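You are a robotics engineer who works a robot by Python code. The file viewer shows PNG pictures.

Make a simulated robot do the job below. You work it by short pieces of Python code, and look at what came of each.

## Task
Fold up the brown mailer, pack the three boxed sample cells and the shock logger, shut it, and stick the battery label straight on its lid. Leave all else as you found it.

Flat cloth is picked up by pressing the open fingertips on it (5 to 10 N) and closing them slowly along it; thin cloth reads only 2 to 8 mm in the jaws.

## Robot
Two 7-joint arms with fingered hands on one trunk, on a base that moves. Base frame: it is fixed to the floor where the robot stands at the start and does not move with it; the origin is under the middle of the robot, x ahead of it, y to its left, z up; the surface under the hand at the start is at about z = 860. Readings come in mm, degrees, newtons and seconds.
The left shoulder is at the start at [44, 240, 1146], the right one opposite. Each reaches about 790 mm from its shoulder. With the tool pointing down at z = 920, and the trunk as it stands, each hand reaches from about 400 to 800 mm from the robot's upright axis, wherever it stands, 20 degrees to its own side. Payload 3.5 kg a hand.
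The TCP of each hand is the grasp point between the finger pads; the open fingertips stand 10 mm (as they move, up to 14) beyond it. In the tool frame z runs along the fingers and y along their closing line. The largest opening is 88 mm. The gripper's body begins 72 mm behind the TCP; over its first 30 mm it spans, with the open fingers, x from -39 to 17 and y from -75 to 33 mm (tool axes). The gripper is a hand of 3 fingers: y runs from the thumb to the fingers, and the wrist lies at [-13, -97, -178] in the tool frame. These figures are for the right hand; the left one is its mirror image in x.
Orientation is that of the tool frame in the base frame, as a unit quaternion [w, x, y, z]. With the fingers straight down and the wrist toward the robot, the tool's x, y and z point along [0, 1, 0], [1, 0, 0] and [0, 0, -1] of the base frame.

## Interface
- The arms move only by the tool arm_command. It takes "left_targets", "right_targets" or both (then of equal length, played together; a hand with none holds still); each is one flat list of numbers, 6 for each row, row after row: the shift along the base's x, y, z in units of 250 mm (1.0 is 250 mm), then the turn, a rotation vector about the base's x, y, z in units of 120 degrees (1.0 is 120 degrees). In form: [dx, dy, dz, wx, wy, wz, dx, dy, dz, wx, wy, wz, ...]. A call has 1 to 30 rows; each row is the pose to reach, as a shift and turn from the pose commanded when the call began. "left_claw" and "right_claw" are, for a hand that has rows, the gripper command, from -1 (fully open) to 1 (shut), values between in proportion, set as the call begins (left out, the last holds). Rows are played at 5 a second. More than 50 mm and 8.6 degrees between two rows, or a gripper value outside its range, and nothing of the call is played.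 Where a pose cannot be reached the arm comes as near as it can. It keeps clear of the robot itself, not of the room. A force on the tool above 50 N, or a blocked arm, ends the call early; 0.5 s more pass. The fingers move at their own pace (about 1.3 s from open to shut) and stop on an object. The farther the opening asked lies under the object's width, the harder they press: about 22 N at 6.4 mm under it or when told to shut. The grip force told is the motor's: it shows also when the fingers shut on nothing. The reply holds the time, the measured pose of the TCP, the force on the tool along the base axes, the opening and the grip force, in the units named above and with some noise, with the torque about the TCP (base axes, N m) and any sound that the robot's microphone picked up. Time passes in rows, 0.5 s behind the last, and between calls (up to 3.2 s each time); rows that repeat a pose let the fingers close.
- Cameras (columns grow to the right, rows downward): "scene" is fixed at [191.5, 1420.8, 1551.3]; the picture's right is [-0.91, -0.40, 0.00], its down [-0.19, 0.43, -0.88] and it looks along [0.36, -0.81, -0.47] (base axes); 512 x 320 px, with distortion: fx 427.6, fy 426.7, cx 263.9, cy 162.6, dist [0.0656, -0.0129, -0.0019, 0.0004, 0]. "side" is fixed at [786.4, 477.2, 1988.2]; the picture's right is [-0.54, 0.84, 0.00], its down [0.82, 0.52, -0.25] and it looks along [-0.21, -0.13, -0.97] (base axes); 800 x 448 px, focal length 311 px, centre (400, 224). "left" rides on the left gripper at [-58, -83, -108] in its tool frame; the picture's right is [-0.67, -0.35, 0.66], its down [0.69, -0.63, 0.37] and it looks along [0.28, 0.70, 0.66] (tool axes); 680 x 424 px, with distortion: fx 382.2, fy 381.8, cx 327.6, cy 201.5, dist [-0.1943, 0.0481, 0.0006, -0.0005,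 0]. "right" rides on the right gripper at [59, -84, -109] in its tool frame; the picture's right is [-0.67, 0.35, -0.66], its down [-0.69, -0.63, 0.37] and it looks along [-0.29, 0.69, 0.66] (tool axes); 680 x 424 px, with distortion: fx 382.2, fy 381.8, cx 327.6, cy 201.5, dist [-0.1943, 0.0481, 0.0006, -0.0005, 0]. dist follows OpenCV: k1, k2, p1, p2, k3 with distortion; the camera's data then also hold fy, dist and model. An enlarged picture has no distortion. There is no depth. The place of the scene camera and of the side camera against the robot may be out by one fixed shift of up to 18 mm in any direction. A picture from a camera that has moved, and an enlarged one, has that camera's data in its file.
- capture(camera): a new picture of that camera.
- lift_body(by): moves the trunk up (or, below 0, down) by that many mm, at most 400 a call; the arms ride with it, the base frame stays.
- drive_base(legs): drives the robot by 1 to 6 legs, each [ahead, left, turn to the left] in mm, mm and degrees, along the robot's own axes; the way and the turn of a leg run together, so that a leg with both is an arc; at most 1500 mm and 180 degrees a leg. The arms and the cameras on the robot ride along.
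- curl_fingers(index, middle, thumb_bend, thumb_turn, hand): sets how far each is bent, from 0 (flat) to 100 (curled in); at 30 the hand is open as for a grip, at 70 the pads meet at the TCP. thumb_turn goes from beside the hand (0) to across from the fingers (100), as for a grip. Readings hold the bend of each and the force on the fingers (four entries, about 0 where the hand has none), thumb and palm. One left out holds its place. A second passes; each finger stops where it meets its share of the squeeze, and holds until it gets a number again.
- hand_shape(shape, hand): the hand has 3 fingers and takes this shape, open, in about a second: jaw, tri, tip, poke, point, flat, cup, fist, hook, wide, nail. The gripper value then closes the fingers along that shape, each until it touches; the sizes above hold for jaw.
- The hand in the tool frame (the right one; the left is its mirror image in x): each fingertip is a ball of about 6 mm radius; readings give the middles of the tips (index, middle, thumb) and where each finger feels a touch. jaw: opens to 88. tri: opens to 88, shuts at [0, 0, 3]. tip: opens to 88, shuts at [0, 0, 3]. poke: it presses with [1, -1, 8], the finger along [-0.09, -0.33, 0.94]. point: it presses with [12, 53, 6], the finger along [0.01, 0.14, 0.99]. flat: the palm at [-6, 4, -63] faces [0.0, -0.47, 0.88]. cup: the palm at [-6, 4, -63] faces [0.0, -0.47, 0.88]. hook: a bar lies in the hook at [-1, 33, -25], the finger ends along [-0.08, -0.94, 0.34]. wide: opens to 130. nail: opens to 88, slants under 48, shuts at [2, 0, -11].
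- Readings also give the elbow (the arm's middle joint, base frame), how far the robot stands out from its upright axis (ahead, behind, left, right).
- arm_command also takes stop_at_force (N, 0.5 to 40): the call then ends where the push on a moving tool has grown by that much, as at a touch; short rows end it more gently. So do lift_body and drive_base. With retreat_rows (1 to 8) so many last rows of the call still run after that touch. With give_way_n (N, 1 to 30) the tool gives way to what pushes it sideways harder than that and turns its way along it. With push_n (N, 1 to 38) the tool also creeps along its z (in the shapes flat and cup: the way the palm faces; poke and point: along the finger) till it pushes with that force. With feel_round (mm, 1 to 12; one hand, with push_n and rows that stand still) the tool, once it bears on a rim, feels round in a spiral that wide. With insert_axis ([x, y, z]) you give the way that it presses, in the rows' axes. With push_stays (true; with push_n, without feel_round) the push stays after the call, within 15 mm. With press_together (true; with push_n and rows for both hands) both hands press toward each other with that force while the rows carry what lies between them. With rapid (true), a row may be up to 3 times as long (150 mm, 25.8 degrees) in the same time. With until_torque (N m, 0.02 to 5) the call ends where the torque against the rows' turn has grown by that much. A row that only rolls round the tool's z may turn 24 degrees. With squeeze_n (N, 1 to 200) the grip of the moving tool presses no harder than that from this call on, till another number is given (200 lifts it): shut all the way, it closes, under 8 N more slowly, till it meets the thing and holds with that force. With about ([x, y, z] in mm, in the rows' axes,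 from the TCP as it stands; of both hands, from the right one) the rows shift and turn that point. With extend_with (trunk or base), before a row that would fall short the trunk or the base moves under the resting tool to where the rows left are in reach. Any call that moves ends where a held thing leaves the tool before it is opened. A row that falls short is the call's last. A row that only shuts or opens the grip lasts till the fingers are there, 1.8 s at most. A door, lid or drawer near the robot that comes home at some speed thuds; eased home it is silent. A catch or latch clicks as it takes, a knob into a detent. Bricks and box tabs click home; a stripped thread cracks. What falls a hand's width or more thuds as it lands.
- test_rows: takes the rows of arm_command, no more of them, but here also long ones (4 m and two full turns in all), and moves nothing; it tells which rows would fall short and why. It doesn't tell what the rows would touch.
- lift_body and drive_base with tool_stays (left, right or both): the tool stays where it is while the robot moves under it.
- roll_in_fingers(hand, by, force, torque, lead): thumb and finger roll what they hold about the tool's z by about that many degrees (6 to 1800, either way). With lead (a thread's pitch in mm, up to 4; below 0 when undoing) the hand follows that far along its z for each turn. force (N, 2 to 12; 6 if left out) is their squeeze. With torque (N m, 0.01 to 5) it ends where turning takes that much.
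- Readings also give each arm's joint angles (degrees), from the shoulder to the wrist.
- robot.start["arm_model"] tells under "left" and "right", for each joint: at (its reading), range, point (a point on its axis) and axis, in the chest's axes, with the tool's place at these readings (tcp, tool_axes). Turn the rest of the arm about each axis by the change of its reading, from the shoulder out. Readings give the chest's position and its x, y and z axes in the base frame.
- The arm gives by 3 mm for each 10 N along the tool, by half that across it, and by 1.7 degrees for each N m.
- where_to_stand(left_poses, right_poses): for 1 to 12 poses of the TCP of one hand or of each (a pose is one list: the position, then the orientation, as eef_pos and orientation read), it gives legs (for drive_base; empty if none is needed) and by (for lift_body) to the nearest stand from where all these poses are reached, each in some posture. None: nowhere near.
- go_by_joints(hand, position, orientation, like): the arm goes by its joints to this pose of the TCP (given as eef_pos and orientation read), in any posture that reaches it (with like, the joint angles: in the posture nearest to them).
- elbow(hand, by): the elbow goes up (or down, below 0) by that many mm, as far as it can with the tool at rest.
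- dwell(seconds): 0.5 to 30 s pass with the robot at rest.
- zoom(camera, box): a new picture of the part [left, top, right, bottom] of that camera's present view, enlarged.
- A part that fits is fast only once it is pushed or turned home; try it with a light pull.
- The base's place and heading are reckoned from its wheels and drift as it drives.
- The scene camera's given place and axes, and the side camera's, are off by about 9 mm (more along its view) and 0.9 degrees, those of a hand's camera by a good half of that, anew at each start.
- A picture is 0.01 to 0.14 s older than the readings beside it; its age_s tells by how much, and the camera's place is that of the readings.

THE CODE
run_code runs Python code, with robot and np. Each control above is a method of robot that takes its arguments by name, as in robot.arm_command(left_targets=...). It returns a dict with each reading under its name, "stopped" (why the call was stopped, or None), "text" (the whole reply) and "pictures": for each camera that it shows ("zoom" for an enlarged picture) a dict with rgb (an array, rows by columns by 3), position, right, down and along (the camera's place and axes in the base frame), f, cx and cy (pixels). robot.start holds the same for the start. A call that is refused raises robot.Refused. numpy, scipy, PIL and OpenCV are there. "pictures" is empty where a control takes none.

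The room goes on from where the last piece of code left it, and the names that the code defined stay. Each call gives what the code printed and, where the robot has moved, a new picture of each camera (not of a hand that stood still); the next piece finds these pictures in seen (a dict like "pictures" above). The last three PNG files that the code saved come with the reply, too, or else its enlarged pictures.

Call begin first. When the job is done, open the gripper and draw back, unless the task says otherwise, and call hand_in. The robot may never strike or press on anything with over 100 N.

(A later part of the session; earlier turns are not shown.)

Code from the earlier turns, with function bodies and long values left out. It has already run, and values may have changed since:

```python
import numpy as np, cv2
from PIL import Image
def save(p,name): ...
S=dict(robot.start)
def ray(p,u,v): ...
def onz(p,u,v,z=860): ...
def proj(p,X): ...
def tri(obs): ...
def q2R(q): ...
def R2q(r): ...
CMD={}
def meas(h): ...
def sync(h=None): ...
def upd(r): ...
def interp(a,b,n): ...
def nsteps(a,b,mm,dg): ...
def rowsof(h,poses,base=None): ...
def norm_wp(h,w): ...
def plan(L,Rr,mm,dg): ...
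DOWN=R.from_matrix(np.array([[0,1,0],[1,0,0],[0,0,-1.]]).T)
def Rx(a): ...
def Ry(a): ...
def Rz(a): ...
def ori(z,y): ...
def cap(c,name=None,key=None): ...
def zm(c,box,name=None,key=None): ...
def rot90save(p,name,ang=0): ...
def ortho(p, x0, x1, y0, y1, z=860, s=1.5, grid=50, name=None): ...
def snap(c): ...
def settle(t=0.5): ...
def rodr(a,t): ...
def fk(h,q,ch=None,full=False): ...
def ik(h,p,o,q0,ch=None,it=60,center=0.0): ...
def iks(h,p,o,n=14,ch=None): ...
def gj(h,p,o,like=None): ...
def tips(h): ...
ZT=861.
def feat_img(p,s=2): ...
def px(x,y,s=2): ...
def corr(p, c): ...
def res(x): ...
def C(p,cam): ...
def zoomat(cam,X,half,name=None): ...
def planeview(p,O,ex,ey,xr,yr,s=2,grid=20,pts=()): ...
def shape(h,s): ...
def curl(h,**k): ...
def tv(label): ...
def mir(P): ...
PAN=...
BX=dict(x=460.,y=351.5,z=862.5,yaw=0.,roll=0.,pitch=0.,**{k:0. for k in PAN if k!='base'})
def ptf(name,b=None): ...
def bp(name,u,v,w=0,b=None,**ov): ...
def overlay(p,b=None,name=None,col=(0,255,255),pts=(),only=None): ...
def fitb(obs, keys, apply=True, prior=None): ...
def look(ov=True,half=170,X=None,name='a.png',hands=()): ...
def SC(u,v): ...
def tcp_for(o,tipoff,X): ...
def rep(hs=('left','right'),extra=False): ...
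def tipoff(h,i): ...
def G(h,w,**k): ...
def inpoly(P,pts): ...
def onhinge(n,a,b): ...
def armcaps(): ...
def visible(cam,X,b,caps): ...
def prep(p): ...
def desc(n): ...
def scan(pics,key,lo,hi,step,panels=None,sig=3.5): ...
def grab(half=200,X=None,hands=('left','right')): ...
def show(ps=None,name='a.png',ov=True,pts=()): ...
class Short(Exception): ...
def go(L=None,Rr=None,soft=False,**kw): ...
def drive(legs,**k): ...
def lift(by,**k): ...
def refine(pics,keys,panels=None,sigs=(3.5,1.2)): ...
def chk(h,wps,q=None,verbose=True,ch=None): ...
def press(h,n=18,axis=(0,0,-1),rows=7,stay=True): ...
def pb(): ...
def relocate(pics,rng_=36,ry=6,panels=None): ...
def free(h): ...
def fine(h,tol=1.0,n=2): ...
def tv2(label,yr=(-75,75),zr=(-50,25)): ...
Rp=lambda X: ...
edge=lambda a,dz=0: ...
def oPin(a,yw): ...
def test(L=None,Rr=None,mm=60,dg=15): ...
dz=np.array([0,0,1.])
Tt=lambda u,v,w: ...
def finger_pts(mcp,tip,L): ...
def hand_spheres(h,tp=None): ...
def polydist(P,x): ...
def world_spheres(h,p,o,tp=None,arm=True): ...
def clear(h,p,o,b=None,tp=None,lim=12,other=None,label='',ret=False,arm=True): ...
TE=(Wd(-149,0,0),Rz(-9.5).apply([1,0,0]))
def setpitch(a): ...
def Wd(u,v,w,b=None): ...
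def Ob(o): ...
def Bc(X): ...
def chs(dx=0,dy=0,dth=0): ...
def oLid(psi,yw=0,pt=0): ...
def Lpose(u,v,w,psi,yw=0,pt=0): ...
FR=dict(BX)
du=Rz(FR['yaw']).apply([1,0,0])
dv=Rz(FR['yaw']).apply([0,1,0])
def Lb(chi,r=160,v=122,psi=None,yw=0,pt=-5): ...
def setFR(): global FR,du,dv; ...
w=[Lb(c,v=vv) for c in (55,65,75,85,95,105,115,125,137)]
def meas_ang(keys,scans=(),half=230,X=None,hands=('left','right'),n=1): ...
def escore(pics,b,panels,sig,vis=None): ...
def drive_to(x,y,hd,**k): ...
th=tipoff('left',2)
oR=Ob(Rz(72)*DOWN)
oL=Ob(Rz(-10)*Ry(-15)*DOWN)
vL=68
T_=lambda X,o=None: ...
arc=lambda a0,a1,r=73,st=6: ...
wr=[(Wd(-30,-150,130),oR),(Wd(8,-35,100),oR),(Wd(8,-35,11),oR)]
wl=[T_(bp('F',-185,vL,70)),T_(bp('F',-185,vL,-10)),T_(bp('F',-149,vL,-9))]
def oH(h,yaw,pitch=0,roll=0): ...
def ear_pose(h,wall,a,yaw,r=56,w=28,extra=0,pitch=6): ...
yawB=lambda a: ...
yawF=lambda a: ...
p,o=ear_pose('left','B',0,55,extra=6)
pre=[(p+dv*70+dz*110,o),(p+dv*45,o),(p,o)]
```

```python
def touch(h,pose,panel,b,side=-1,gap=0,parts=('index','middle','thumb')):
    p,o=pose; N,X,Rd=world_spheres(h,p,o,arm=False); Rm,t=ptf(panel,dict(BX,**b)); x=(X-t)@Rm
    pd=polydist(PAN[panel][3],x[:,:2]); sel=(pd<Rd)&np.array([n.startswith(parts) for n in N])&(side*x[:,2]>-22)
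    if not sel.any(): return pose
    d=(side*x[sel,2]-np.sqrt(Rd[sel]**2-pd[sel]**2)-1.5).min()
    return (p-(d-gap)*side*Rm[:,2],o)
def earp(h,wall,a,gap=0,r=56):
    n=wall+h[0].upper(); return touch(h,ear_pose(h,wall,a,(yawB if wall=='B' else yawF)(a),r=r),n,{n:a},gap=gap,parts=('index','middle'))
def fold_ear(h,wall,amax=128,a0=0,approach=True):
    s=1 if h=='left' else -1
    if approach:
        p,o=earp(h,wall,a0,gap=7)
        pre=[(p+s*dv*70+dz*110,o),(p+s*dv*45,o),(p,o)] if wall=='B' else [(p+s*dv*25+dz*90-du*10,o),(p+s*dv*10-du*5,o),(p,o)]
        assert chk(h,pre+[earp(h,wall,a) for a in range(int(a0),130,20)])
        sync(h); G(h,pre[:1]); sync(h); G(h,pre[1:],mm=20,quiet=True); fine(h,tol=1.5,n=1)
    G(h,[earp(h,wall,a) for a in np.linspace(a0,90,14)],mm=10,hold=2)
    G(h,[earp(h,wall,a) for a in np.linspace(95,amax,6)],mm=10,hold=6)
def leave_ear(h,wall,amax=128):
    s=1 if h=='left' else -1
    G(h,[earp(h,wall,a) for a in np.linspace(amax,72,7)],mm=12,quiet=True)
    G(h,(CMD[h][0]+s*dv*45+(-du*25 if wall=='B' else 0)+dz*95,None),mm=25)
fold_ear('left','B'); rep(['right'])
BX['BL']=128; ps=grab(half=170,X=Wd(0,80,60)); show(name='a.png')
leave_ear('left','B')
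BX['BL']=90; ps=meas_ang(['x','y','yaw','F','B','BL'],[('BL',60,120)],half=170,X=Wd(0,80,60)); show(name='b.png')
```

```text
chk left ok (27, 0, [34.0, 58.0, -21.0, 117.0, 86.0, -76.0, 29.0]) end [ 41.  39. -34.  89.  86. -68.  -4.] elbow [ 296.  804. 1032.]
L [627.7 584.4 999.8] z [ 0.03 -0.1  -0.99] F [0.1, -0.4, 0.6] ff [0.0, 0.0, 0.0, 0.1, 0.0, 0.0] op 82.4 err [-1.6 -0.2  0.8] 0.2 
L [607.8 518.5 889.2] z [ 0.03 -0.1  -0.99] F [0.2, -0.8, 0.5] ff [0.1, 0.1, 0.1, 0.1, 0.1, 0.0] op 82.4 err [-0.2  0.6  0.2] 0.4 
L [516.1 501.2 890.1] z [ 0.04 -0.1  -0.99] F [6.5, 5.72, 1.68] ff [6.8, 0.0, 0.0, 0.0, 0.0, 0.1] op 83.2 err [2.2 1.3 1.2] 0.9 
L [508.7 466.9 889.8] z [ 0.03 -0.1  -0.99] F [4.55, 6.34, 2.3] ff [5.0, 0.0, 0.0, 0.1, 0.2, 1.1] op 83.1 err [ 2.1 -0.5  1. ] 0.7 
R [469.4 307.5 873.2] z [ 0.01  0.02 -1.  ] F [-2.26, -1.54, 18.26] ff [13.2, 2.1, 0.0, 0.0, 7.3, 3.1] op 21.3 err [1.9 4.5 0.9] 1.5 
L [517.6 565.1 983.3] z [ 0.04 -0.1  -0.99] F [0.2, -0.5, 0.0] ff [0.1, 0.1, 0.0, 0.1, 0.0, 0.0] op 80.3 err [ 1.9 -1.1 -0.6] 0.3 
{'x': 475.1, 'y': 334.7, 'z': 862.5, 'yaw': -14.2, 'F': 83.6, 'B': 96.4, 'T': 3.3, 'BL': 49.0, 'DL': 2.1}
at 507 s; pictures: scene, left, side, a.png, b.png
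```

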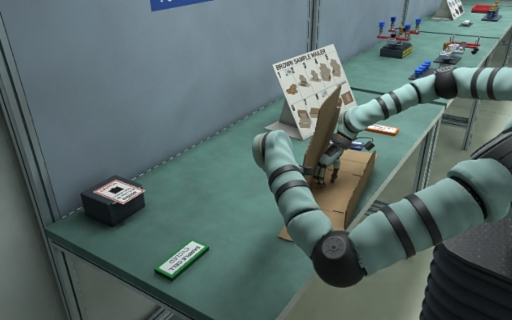

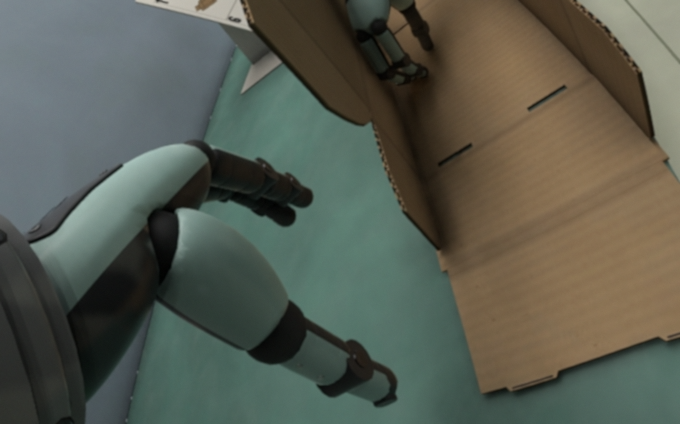

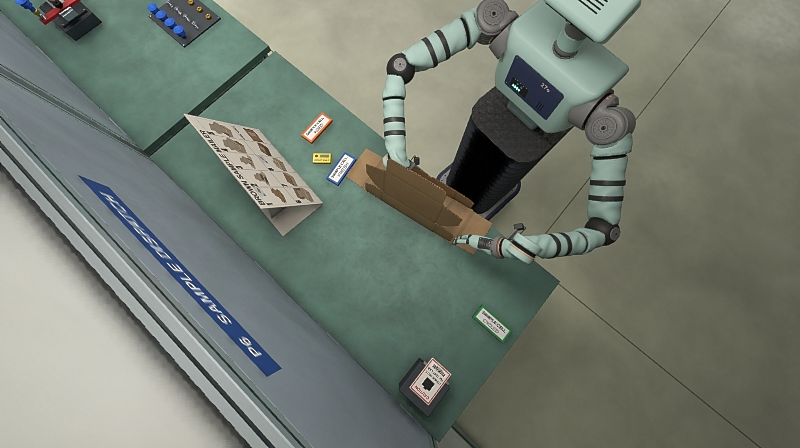

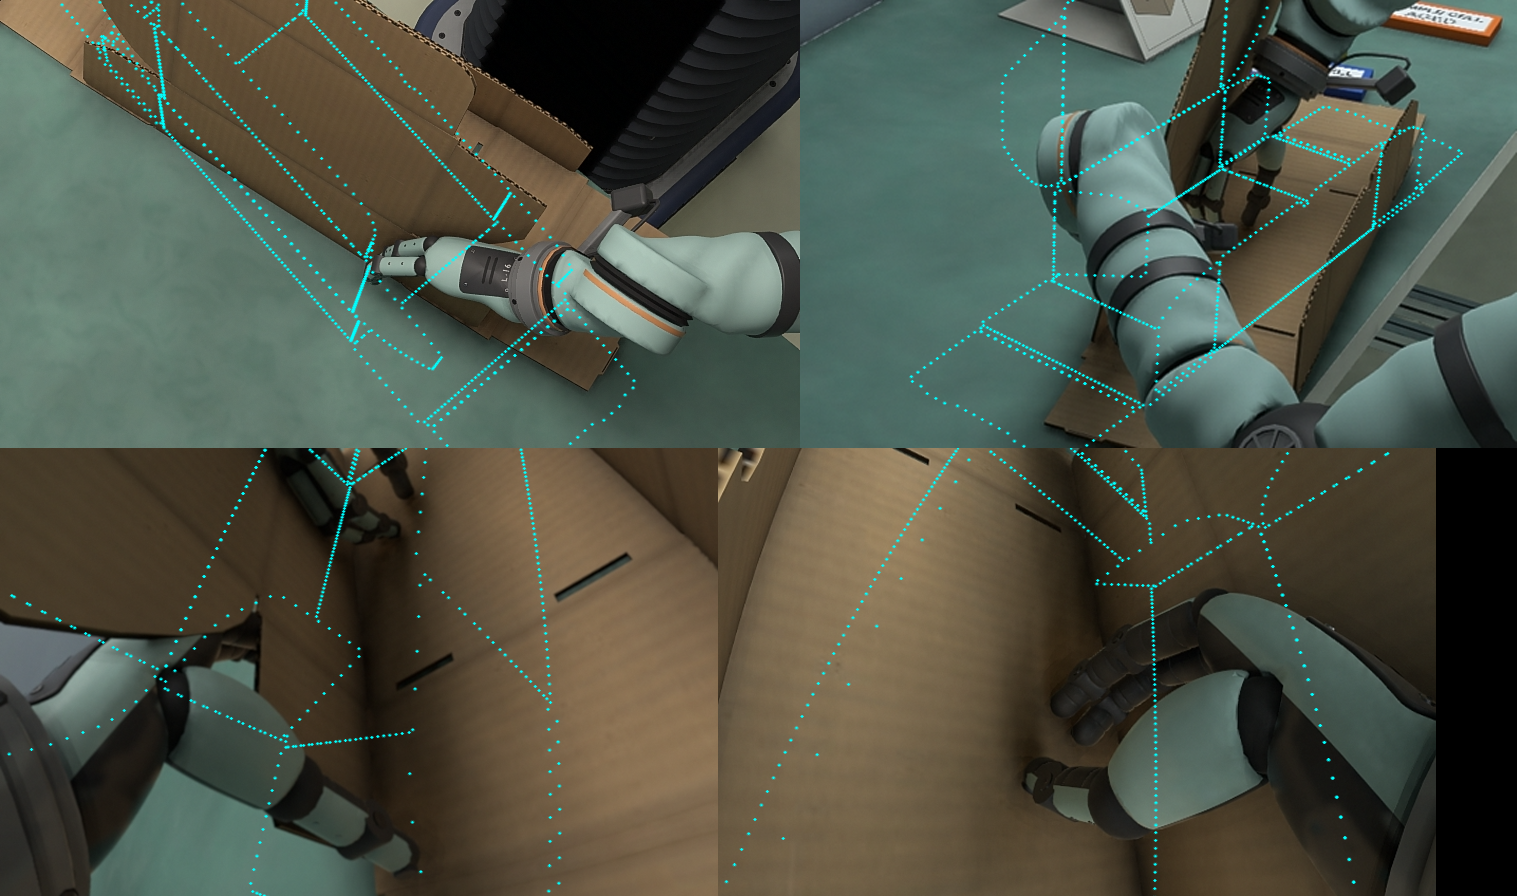

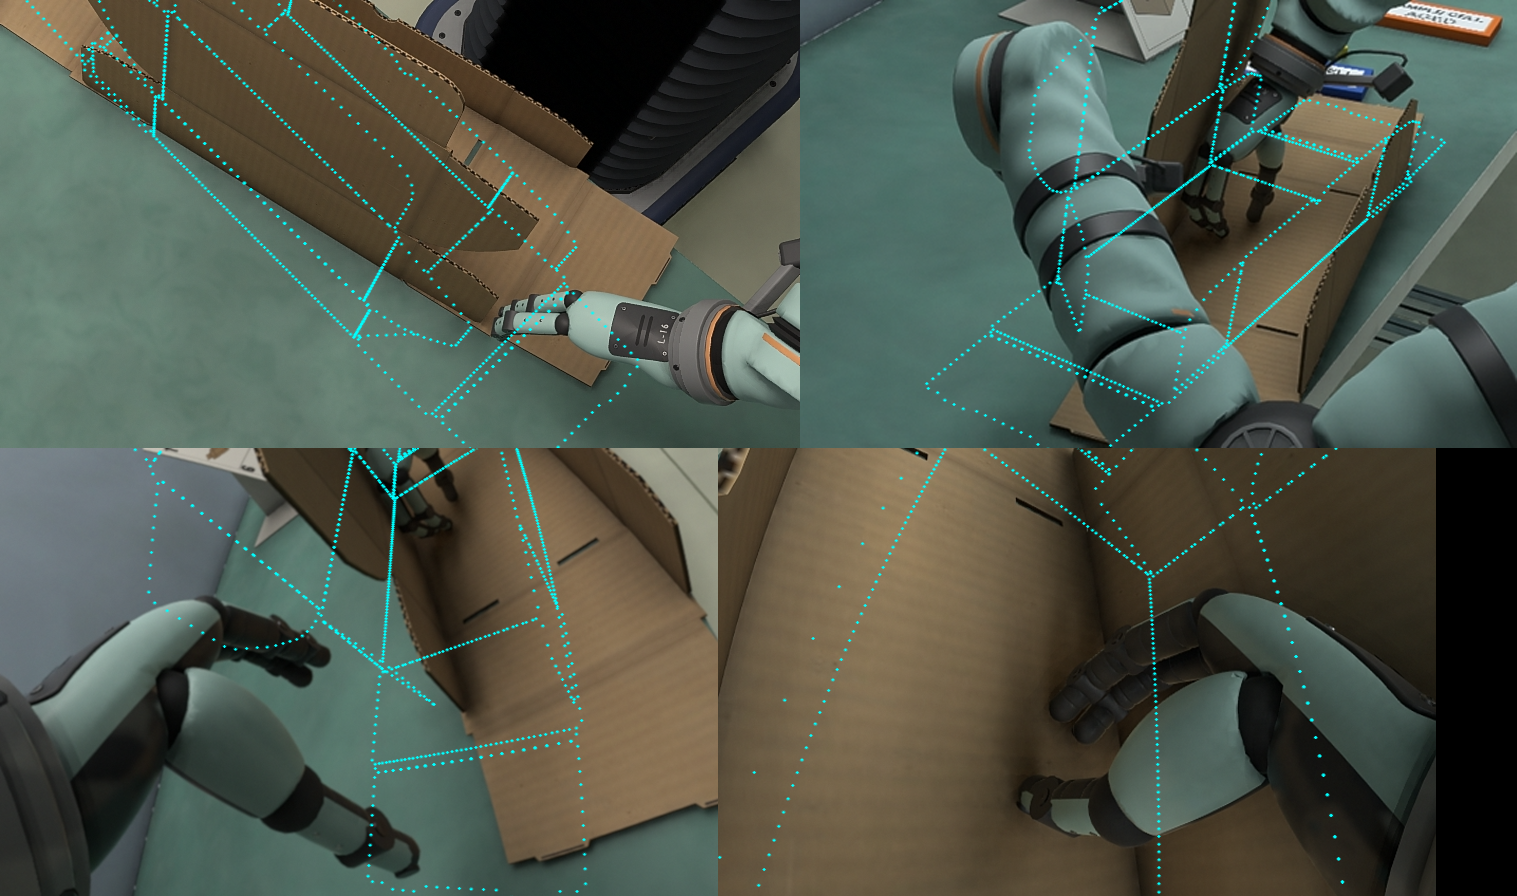

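```python
BX.update(BL=0,F=90,B=100,yaw=1,x=445,y=335)
ps=grab(half=230,X=[450,340,900]); relocate(ps,30,8,panels=['base','F','FL','FR','SL','IL','SR','IR']); scan(ps,'B',88,115,2); refine(ps,['x','y','yaw','F','B','Lid','BL','SL']); pb(); show(name='a.png')
z=zoomat('left',bp('BL',82,160),50); Image.fromarray((255*(z['rgb']/255.)**0.6).astype(np.uint8)).save('b.png')
rep(extra=True)
```

```text
{'x': 439.0, 'y': 318.9, 'z': 862.5, 'yaw': -0.8, 'F': 90.0, 'B': 98.0, 'T': 3.3, 'BL': -1.5, 'DL': 2.1, 'SL': 1.5}
L [517.6 565.1 983.3] z [ 0.04 -0.1  -0.99] F [0.2, -0.5, 0.0] ff [0.1, 0.1, 0.0, 0.1, 0.0, 0.0] op 80.3 err [ 1.9 -1.1 -0.6] 0.3 
   g 0.2 bend [31.0, 30.0, 34.0, 97.0] tips [[527.9, 517.3, 985.9], [541.5, 519.9, 985.9], [501.5, 612.2, 977.7]] J [38.6, 53.6, -21.7, 98.6, 103.3, -80.2, -1.5] touch None
R [468.2 306.5 871.4] z [ 0. -0. -1.] F [-0.1, 2.6, 18.9] ff [1.3, 0.2, 0.1, 0.0, 17.6, 0.1] op 26.0 err [ 0.7  3.5 -0.9] 0.4 
   g 0.1 bend [60.0, 60.0, 58.0, 100.0] tips [[473.9, 322.9, 868.4], [485.4, 314.9, 868.4], [456.1, 289.3, 869.7]] J [76.8, 36.5, -86.5, 72.1, 116.4, -41.1, -22.0] touch [[8.0, 18.6, 9.9], None, [3.0, -23.2, 10.3]]
at 511 s; pictures: a.png, b.png
```

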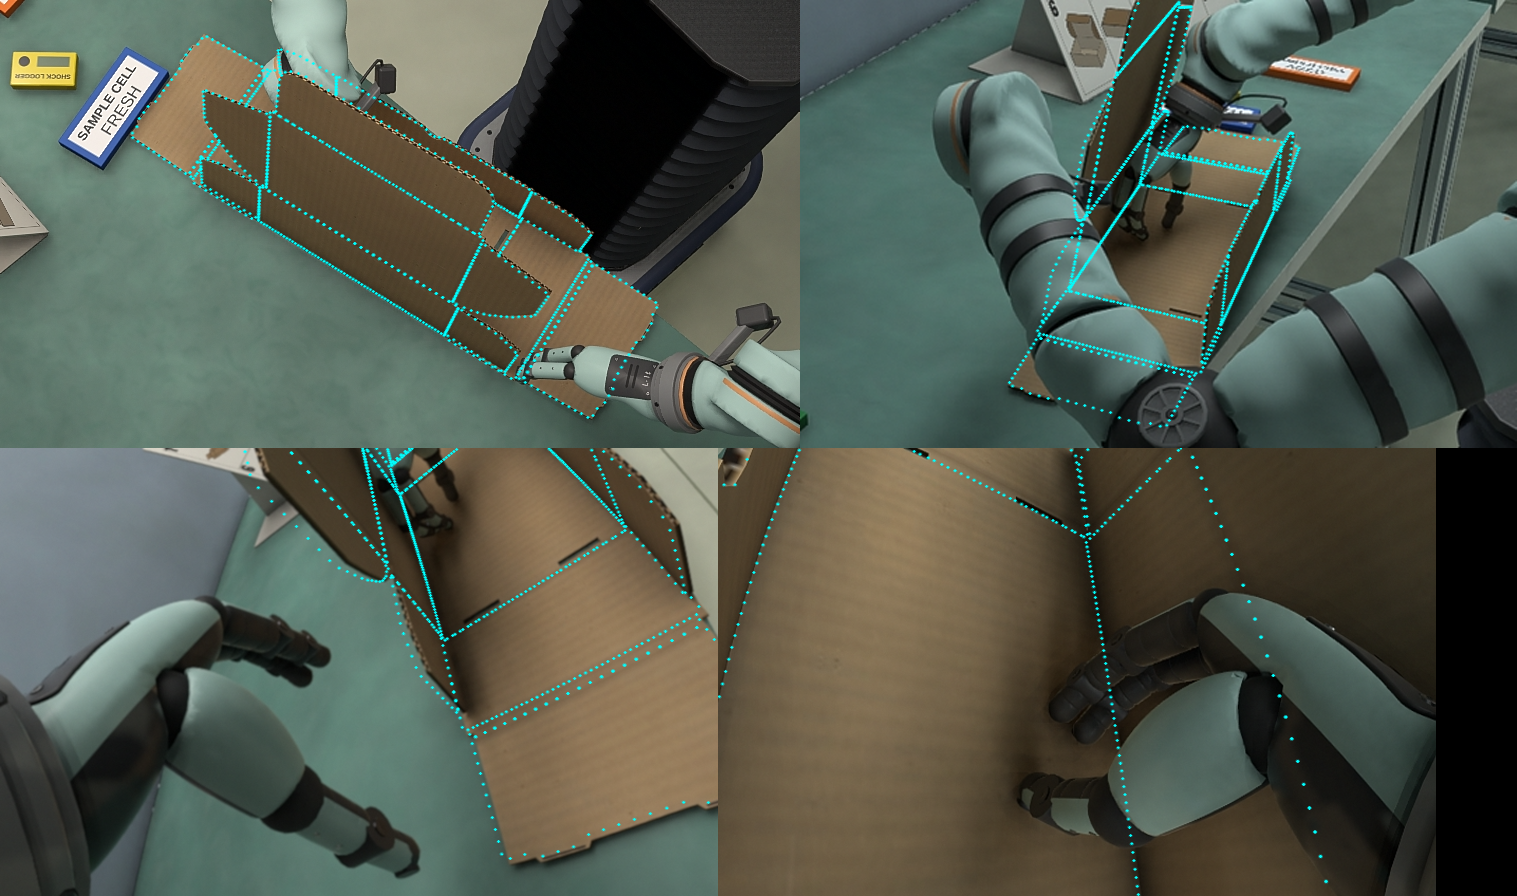

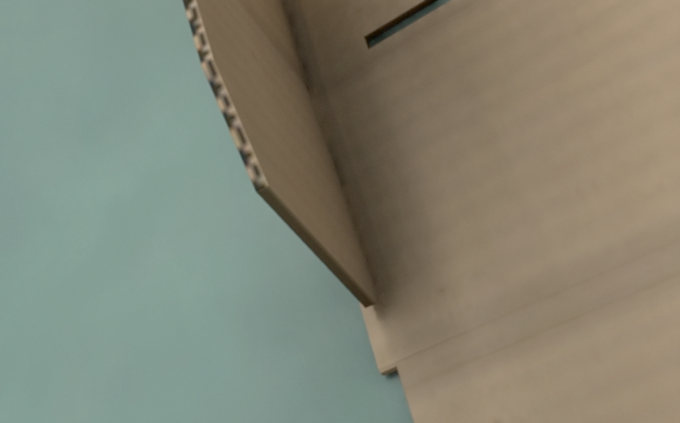

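```python
setFR(); sync('left')
go(L=[(Wd(20,270,140),None),(Wd(-60,210,160),oH('left',40,15))])
shape('left','point'); settle(0.6); sync('left'); print(S['left_fingertips']); PT=tipoff('left',0)
oL=oH('left',25,30)
def wallp(n,a,v,r=70,side=1,gap=0,o=None):
    o=o or oL; u=76+r if n=='B' else -76-r
    return touch('left',(tcp_for(o,PT,bp(n,u,v,8*side,**{n:a})),o),n,{n:a},side=side,gap=gap)
for a in (98,85,75): clear('left',*wallp('B',a,75),b=dict(B=a),lim=15,other=meas('right'))
p,o=wallp('B',98,75,gap=10)
w=[(p-du*40+dz*50,o),(p,o)]
assert chk('left',w+[wallp('B',75,75)])
go(L=w); fine('left',n=1)
go(L=[wallp('B',a,75) for a in (98,90,82,76)],mm=5,hold=5)
BX['B']=77; ps=meas_ang(['x','y','yaw','B','Lid'],[('B',68,90)])
go(L=[wallp('B',95,75,gap=10),(p-du*40+dz*50,o)],mm=10); settle(5)
BX['B']=86; ps=meas_ang(['x','y','yaw','F','B','Lid'],[('B',76,100)]); show()
```

```text
EXTRA {'left hand out of reach, approached as far as the arm can': 'row 7 (row 7: joint 4 at its end (1 is at the shoulder); short by 5.0 mm and 2.0 degrees)'}
L [ 382.   533.5 1025.5] z [ 0.18 -0.17 -0.97] F [0.3, 0.7, 0.3] ff [0.0, 0.0, 0.1, 0.0, 0.0, 0.0] op 80.3 err [0. 0. 0.] 0.0 
Traceback (most recent call last):
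  File "code60", line 3, in <module>
    go(L=[(Wd(20,270,140),None),(Wd(-60,210,160),oH('left',40,15))])
    ~~^^^^^^^^^^^^^^^^^^^^^^^^^^^^^^^^^^^^^^^^^^^^^^^^^^^^^^^^^^^^^^
  File "code20", line 6, in go
    if not soft and (r['short'] or (r['stopped'] and 'stop_at_force' not in kw)): raise Short(str(r['stopped']))
                                                                                  ^^^^^^^^^^^^^^^^^^^^^^^^^^^^^^
Short: None
at 516 s; pictures: scene, left, side
```

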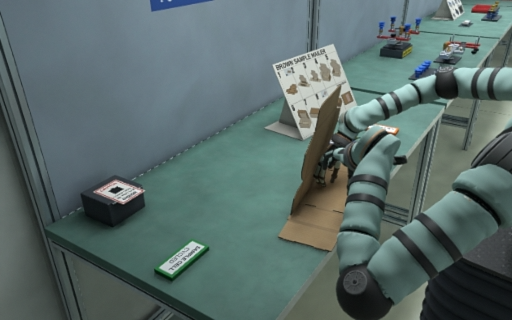

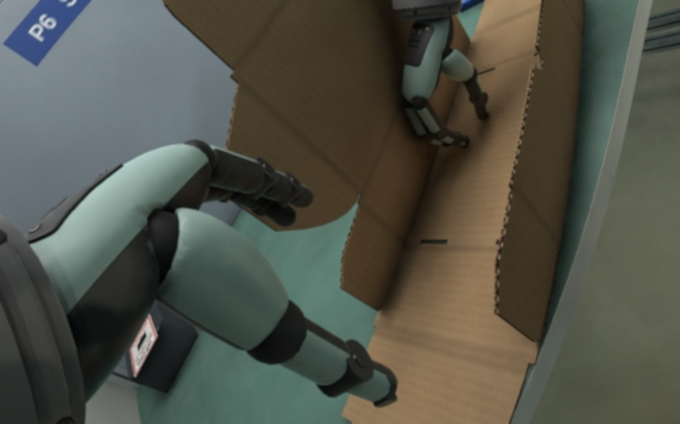

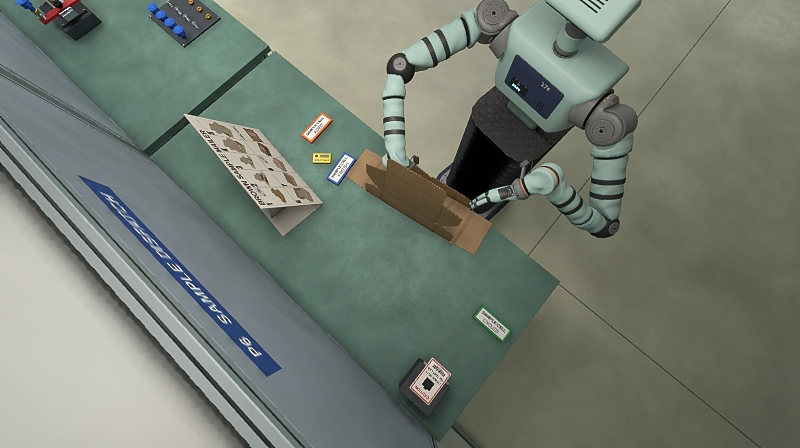

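```python
sync()
wr=[(CMD['right'][0]-du*8+dz*20,None),(CMD['right'][0]-du*30+dz*60,None),(CMD['right'][0]-du*50+dz*110,None),(Wd(-70,-140,170),oH('right',40,5))]
for p,o in norm_wp('right',wr): clear('right',p,o,lim=8)
assert chk('right',wr)
go(Rr=wr[:3],mm=15); go(Rr=wr[3:],L=(Wd(-60,240,160),oH('left',45,5)))
drive_to(-125,450,-9.5); settle(1)
ps=meas_ang(['x','y','yaw','F','B','Lid'],X=Wd(0,0,80)); show(); setFR()
```

```text
right palm/Lid:5 middle0/Lid:7 middle0/B:8 middle1/B:8
 right clear
 right clear
 right clear
chk right ok (33, 3, [71.0, 77.0, -68.0, 111.0, 110.0, -48.0, 4.0]) end [ 71.  77. -68. 111. 110. -48.   4.] elbow [  35.  -32. 1236.]
R [416.8 305.5 975.5] z [ 0.  0. -1.] F [0.7, 0.5, -0.4] ff [0.1, 0.0, 0.1, 0.0, 0.1, 0.1] op 23.1 err [-1.7  0.7 -8.2] 0.2 
L [ 383.5  559.4 1020.1] z [ 0.06 -0.06 -1.  ] F [-0.8, -0.3, 0.7] ff [0.0, 0.0, 0.0, 0.0, 0.0, 0.1] op 80.3 err [ 1.1 -0.3 -3.9] 0.4 
R [ 366.2  177.8 1024.1] z [ 0.07  0.06 -1.  ] F [0.1, -0.4, -0.2] ff [0.0, 0.0, 0.0, 0.0, 0.0, 0.0] op 23.1 err [-0.9 -2.1 -9.9] 0.4 
base [-121.5, 450.0, -10.1] None
{'x': 438.6, 'y': 318.9, 'z': 862.5, 'yaw': -0.8, 'F': 90.5, 'B': 98.0, 'T': 3.3, 'BL': -1.5, 'DL': 2.1, 'SL': 1.5}
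at 527 s; pictures: scene, right, left, side, a.png
```

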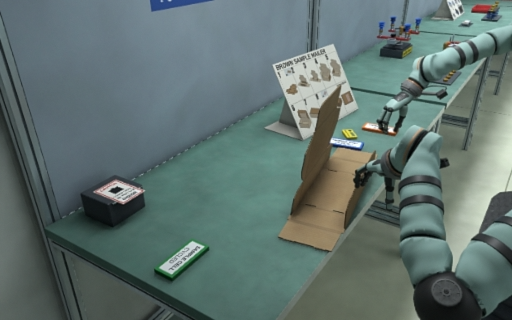

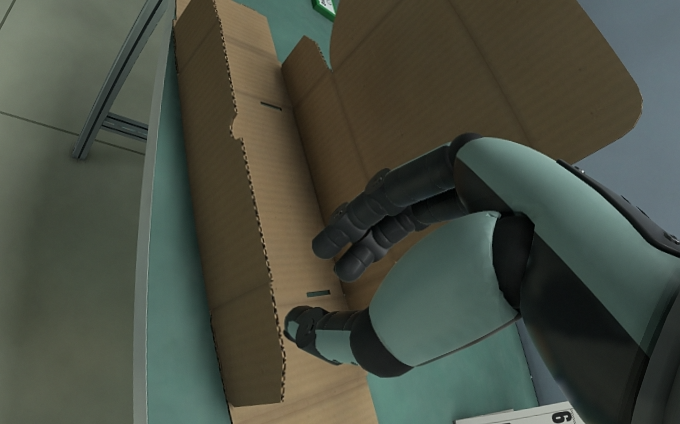

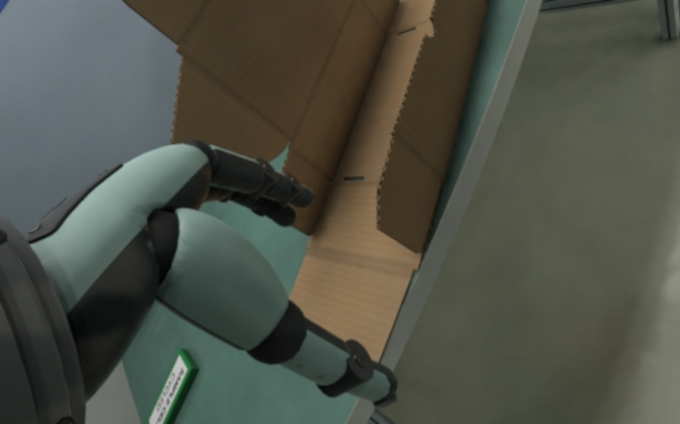

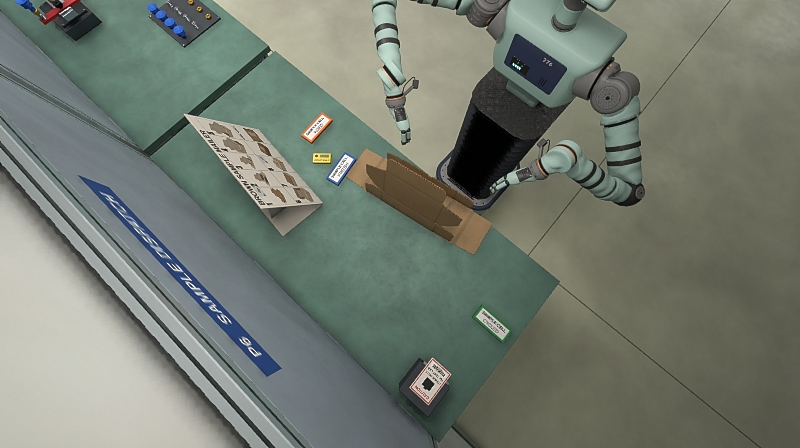

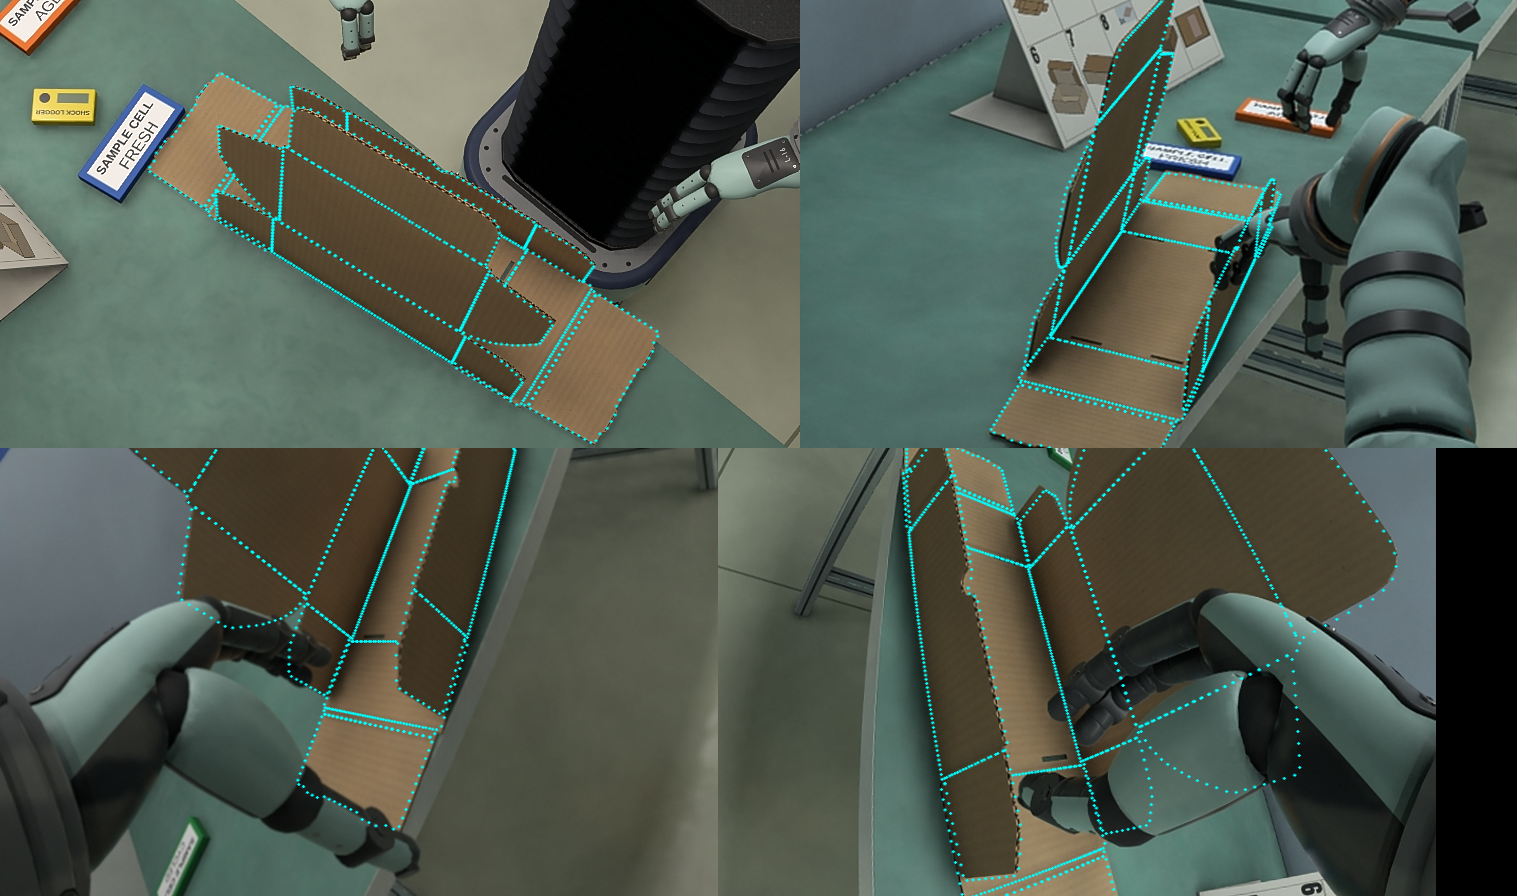

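```python
cl,cr=ps[2],ps[3]
E=[onz(cl,383,368,ZT),onz(cl,522,8,ZT),onz(cr,135,420,ZT),onz(cr,166,40,ZT),onz(C(cap('side'),'side'),559,281,ZT)]
print([(e.round().tolist(),round(float((e-TE[0])@TE[1]),1)) for e in E])
def pinchF(h,v,w=62): return (bp('F',-76-w,v)-dz*0,oH(h,6,0))
wl=pinchF('left',102); wr=pinchF('right',-102)
clear('left',*wl,other=wr,lim=15)
up=lambda w,d:(w[0]+dz*d,w[1])
assert chk('left',[up(wl,60),wl]) and chk('right',[up(wr,60),wr])
go(L=up(wl,70),Rr=up(wr,70),lc=0.1,rc=0.1); sync()
go(L=wl,Rr=wr,mm=15); fine('left',n=1); fine('right',n=1)
go(L=(None,None),Rr=(None,None),lc=1,rc=1,hold=7,squeeze_n=10)
ps=grab(X=Wd(0,0,60)); show()
```

```text
[([367.0, 607.0, 861.0], -17.7), ([316.0, 232.0, 861.0], -5.7), ([292.0, 143.0, 861.0], -15.2), ([353.0, 488.0, 861.0], -12.2), ([433.0, 909.0, 861.0], -2.7)]
 left clear
chk left ok (7, 0, [36.0, 50.0, -26.0, 137.0, 78.0, -108.0, 76.0]) end [  54.   30.  -55.  107.   61. -114.  111.] elbow [ 221.  725. 1055.]
chk right ok (30, 0, [87.0, 74.0, -90.0, 114.0, 84.0, -39.0, 40.0]) end [ 75.  58. -84. 107.  61. -62.  85.] elbow [  93.  -13. 1195.]
L [363.9 422.3 995.4] z [ 0. -0. -1.] F [0.6, 0.2, 0.3] ff [0.0, 0.0, 0.0, 0.1, 0.0, 0.0] op 37.8 err [-0.7  0.4  0.9] 0.3 
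R [362.5 217.8 993.5] z [ 0.  0. -1.] F [1.2, 0.1, 0.0] ff [0.1, 0.1, 0.0, 0.0, 0.0, 0.0] op 38.5 err [ 0.8 -0.2 -1. ] 0.3 
L [364.5 421.2 923.6] z [-0.  0. -1.] F [0.5, -0.3, 0.4] ff [0.1, 0.0, 0.0, 0.1, 0.0, 0.0] op 38.3 err [-0.1 -0.7 -0.9] 0.1 
R [361.7 218.4 925. ] z [-0.  0. -1.] F [-0.1, 0.5, -0.1] ff [0.1, 0.0, 0.0, 0.1, 0.0, 0.1] op 38.5 err [-0.   0.4  0.5] 0.4 
L [364.5 421.3 923.7] z [-0.  0. -1.] F [-0.18, -0.38, -0.02] ff [0.0, 0.0, 0.0, 0.0, 0.0, 0.1] op 38.3 err [-0.1 -0.6 -0.8] 0.1 
R [361.8 218.3 925. ] z [-0.  0. -1.] F [-0.07, -0.35, -0.11] ff [0.0, 0.0, 0.0, 0.0, 0.0, 0.0] op 38.5 err [0.1 0.3 0.5] 0.4 
L [364.7 421.6 923.9] z [-0.  0. -1.] F [0.1, -1.07, 0.05] ff [9.8, 0.7, 0.0, 0.0, 10.2, 0.0] op 0.0 err [ 0.1 -0.3 -0.6] 0.2 
R [361.6 217.8 923.9] z [-0.    0.01 -1.  ] F [0.14, 0.99, 0.05] ff [9.4, 0.6, 0.1, 0.0, 9.9, 0.0] op 0.0 err [-0.1 -0.2 -0.6] 0.4
at 538 s; pictures: scene, right, left, side, a.png
```

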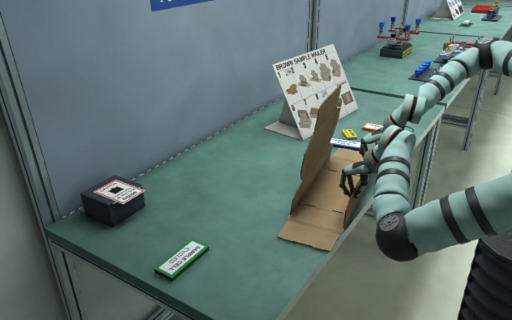

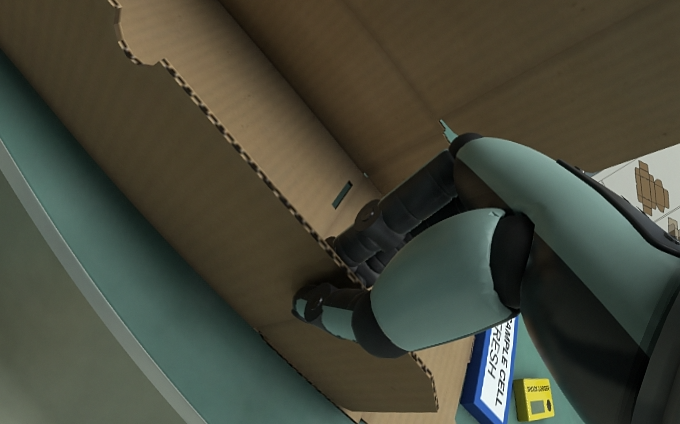

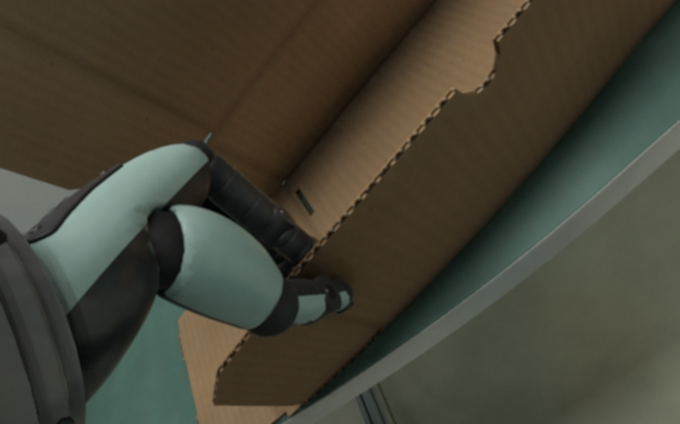

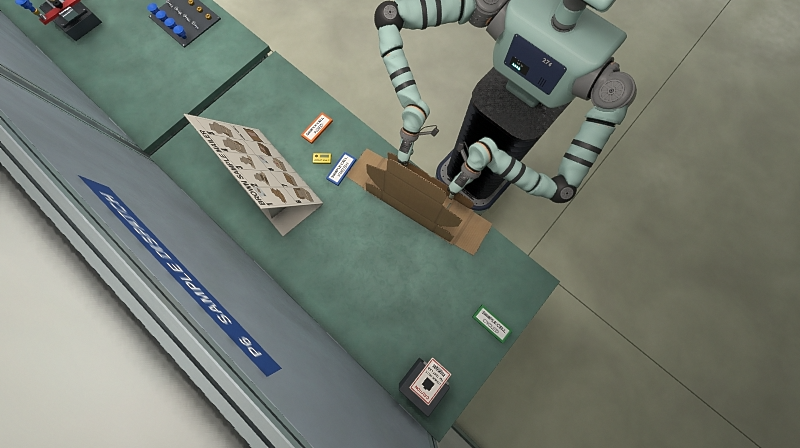

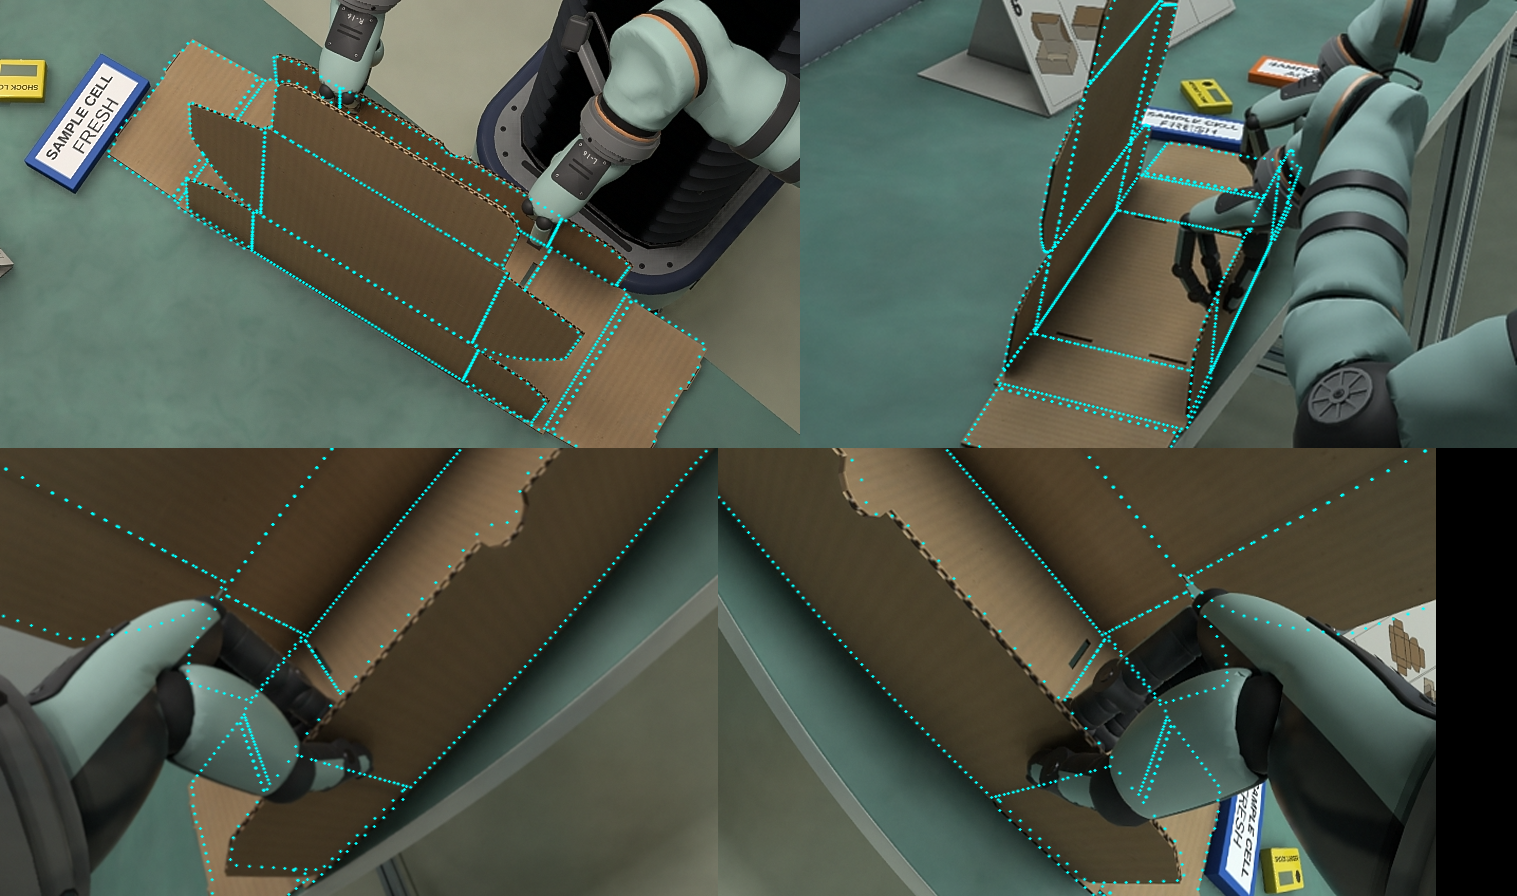

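```python
def carry(hs,x,y,yaw,n=6,lift_=1.0):
    c0=np.array([BX['x'],BX['y'],0]); c1=np.array([x,y,0]); W={}
    for h in hs:
        p,o=CMD[h]; W[h]=[(c0+(c1-c0)*t+Rz((yaw-BX['yaw'])*t).apply(p-c0)+dz*(lift_ if t<1 else 0),Rz((yaw-BX['yaw'])*t)*o) for t in np.arange(1,n+1)/n]
        assert chk(h,W[h])
    go(L=W.get('left'),Rr=W.get('right'),mm=7,dg=2,hold=2); BX.update(x=x,y=y,yaw=yaw); setFR()
carry(('left','right'),413,385,-9.5)
go(L=(None,None),Rr=(None,None),lc=0.2,rc=0.2,hold=5); sync()
go(L=[up(CMD['left'],45),(Wd(-60,200,160),oH('left',35,5))],Rr=[up(CMD['right'],45),(Wd(-60,-200,160),oH('right',35,5))],mm=20)
ps=meas_ang(['x','y','yaw','F','B','Lid'],X=Wd(0,0,80)); setFR(); show()
a=ortho(ps[2],280,480,380,700,z=ZT,s=2,grid=20); b=ortho(ps[3],280,480,60,380,z=ZT,s=2,grid=20); Image.fromarray(np.hstack([a,b])).save('b.png')
```

```text
chk left ok (25, 5, [45.0, 45.0, -50.0, 119.0, 60.0, -102.0, 95.0]) end [  45.   45.  -50.  119.   60. -102.   95.] elbow [ 193.  811. 1059.]
chk right ok (28, 5, [75.0, 47.0, -84.0, 116.0, 63.0, -87.0, 115.0]) end [ 75.  47. -84. 116.  63. -87. 115.] elbow [ 129.   29. 1173.]
L [357.1 498.6 925.2] z [-0.01  0.   -1.  ] F [0.32, 1.18, -0.74] ff [8.0, 0.8, 0.1, 0.1, 9.4, 0.1] op 0.0 err [1.7 0.5 0.7] 0.3 
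R [321.7 296.4 923.8] z [ 0.  0. -1.] F [-0.01, -0.95, 0.3] ff [8.9, 0.8, 0.1, 0.0, 9.8, 0.0] op 0.0 err [-0.  -0.5 -0.7] 0.3 
L [357.  498.1 925.4] z [-0.01  0.   -1.  ] F [-0.02, 0.2, -0.1] ff [0.0, 0.0, 0.0, 0.0, 0.1, 0.1] op 34.5 err [1.6 0.  0.9] 0.3 
R [321.7 296.6 923.7] z [-0.  0. -1.] F [0.12, -0.34, -0.02] ff [0.0, 0.0, 0.0, 0.0, 0.0, 0.1] op 34.7 err [-0.  -0.3 -0.8] 0.4 
L [ 387.1  591.8 1021.7] z [ 0.06 -0.06 -1.  ] F [-0.3, -0.7, -0.5] ff [0.0, 0.1, 0.1, 0.1, 0.1, 0.0] op 34.5 err [ 0.3 -0.4 -2.3] 0.1 
R [ 320.   198.4 1027.3] z [ 0.08  0.03 -1.  ] F [0.7, 0.1, -0.5] ff [0.0, 0.0, 0.0, 0.1, 0.1, 0.0] op 34.7 err [-0.8  0.8  3.3] 0.4 
{'x': 413.5, 'y': 385.9, 'z': 862.5, 'yaw': -10.3, 'F': 88.0, 'B': 99.0, 'T': 3.3, 'BL': -1.5, 'DL': 2.1, 'SL': 1.5}
at 548 s; pictures: scene, right, left, side, a.png, b.png
```

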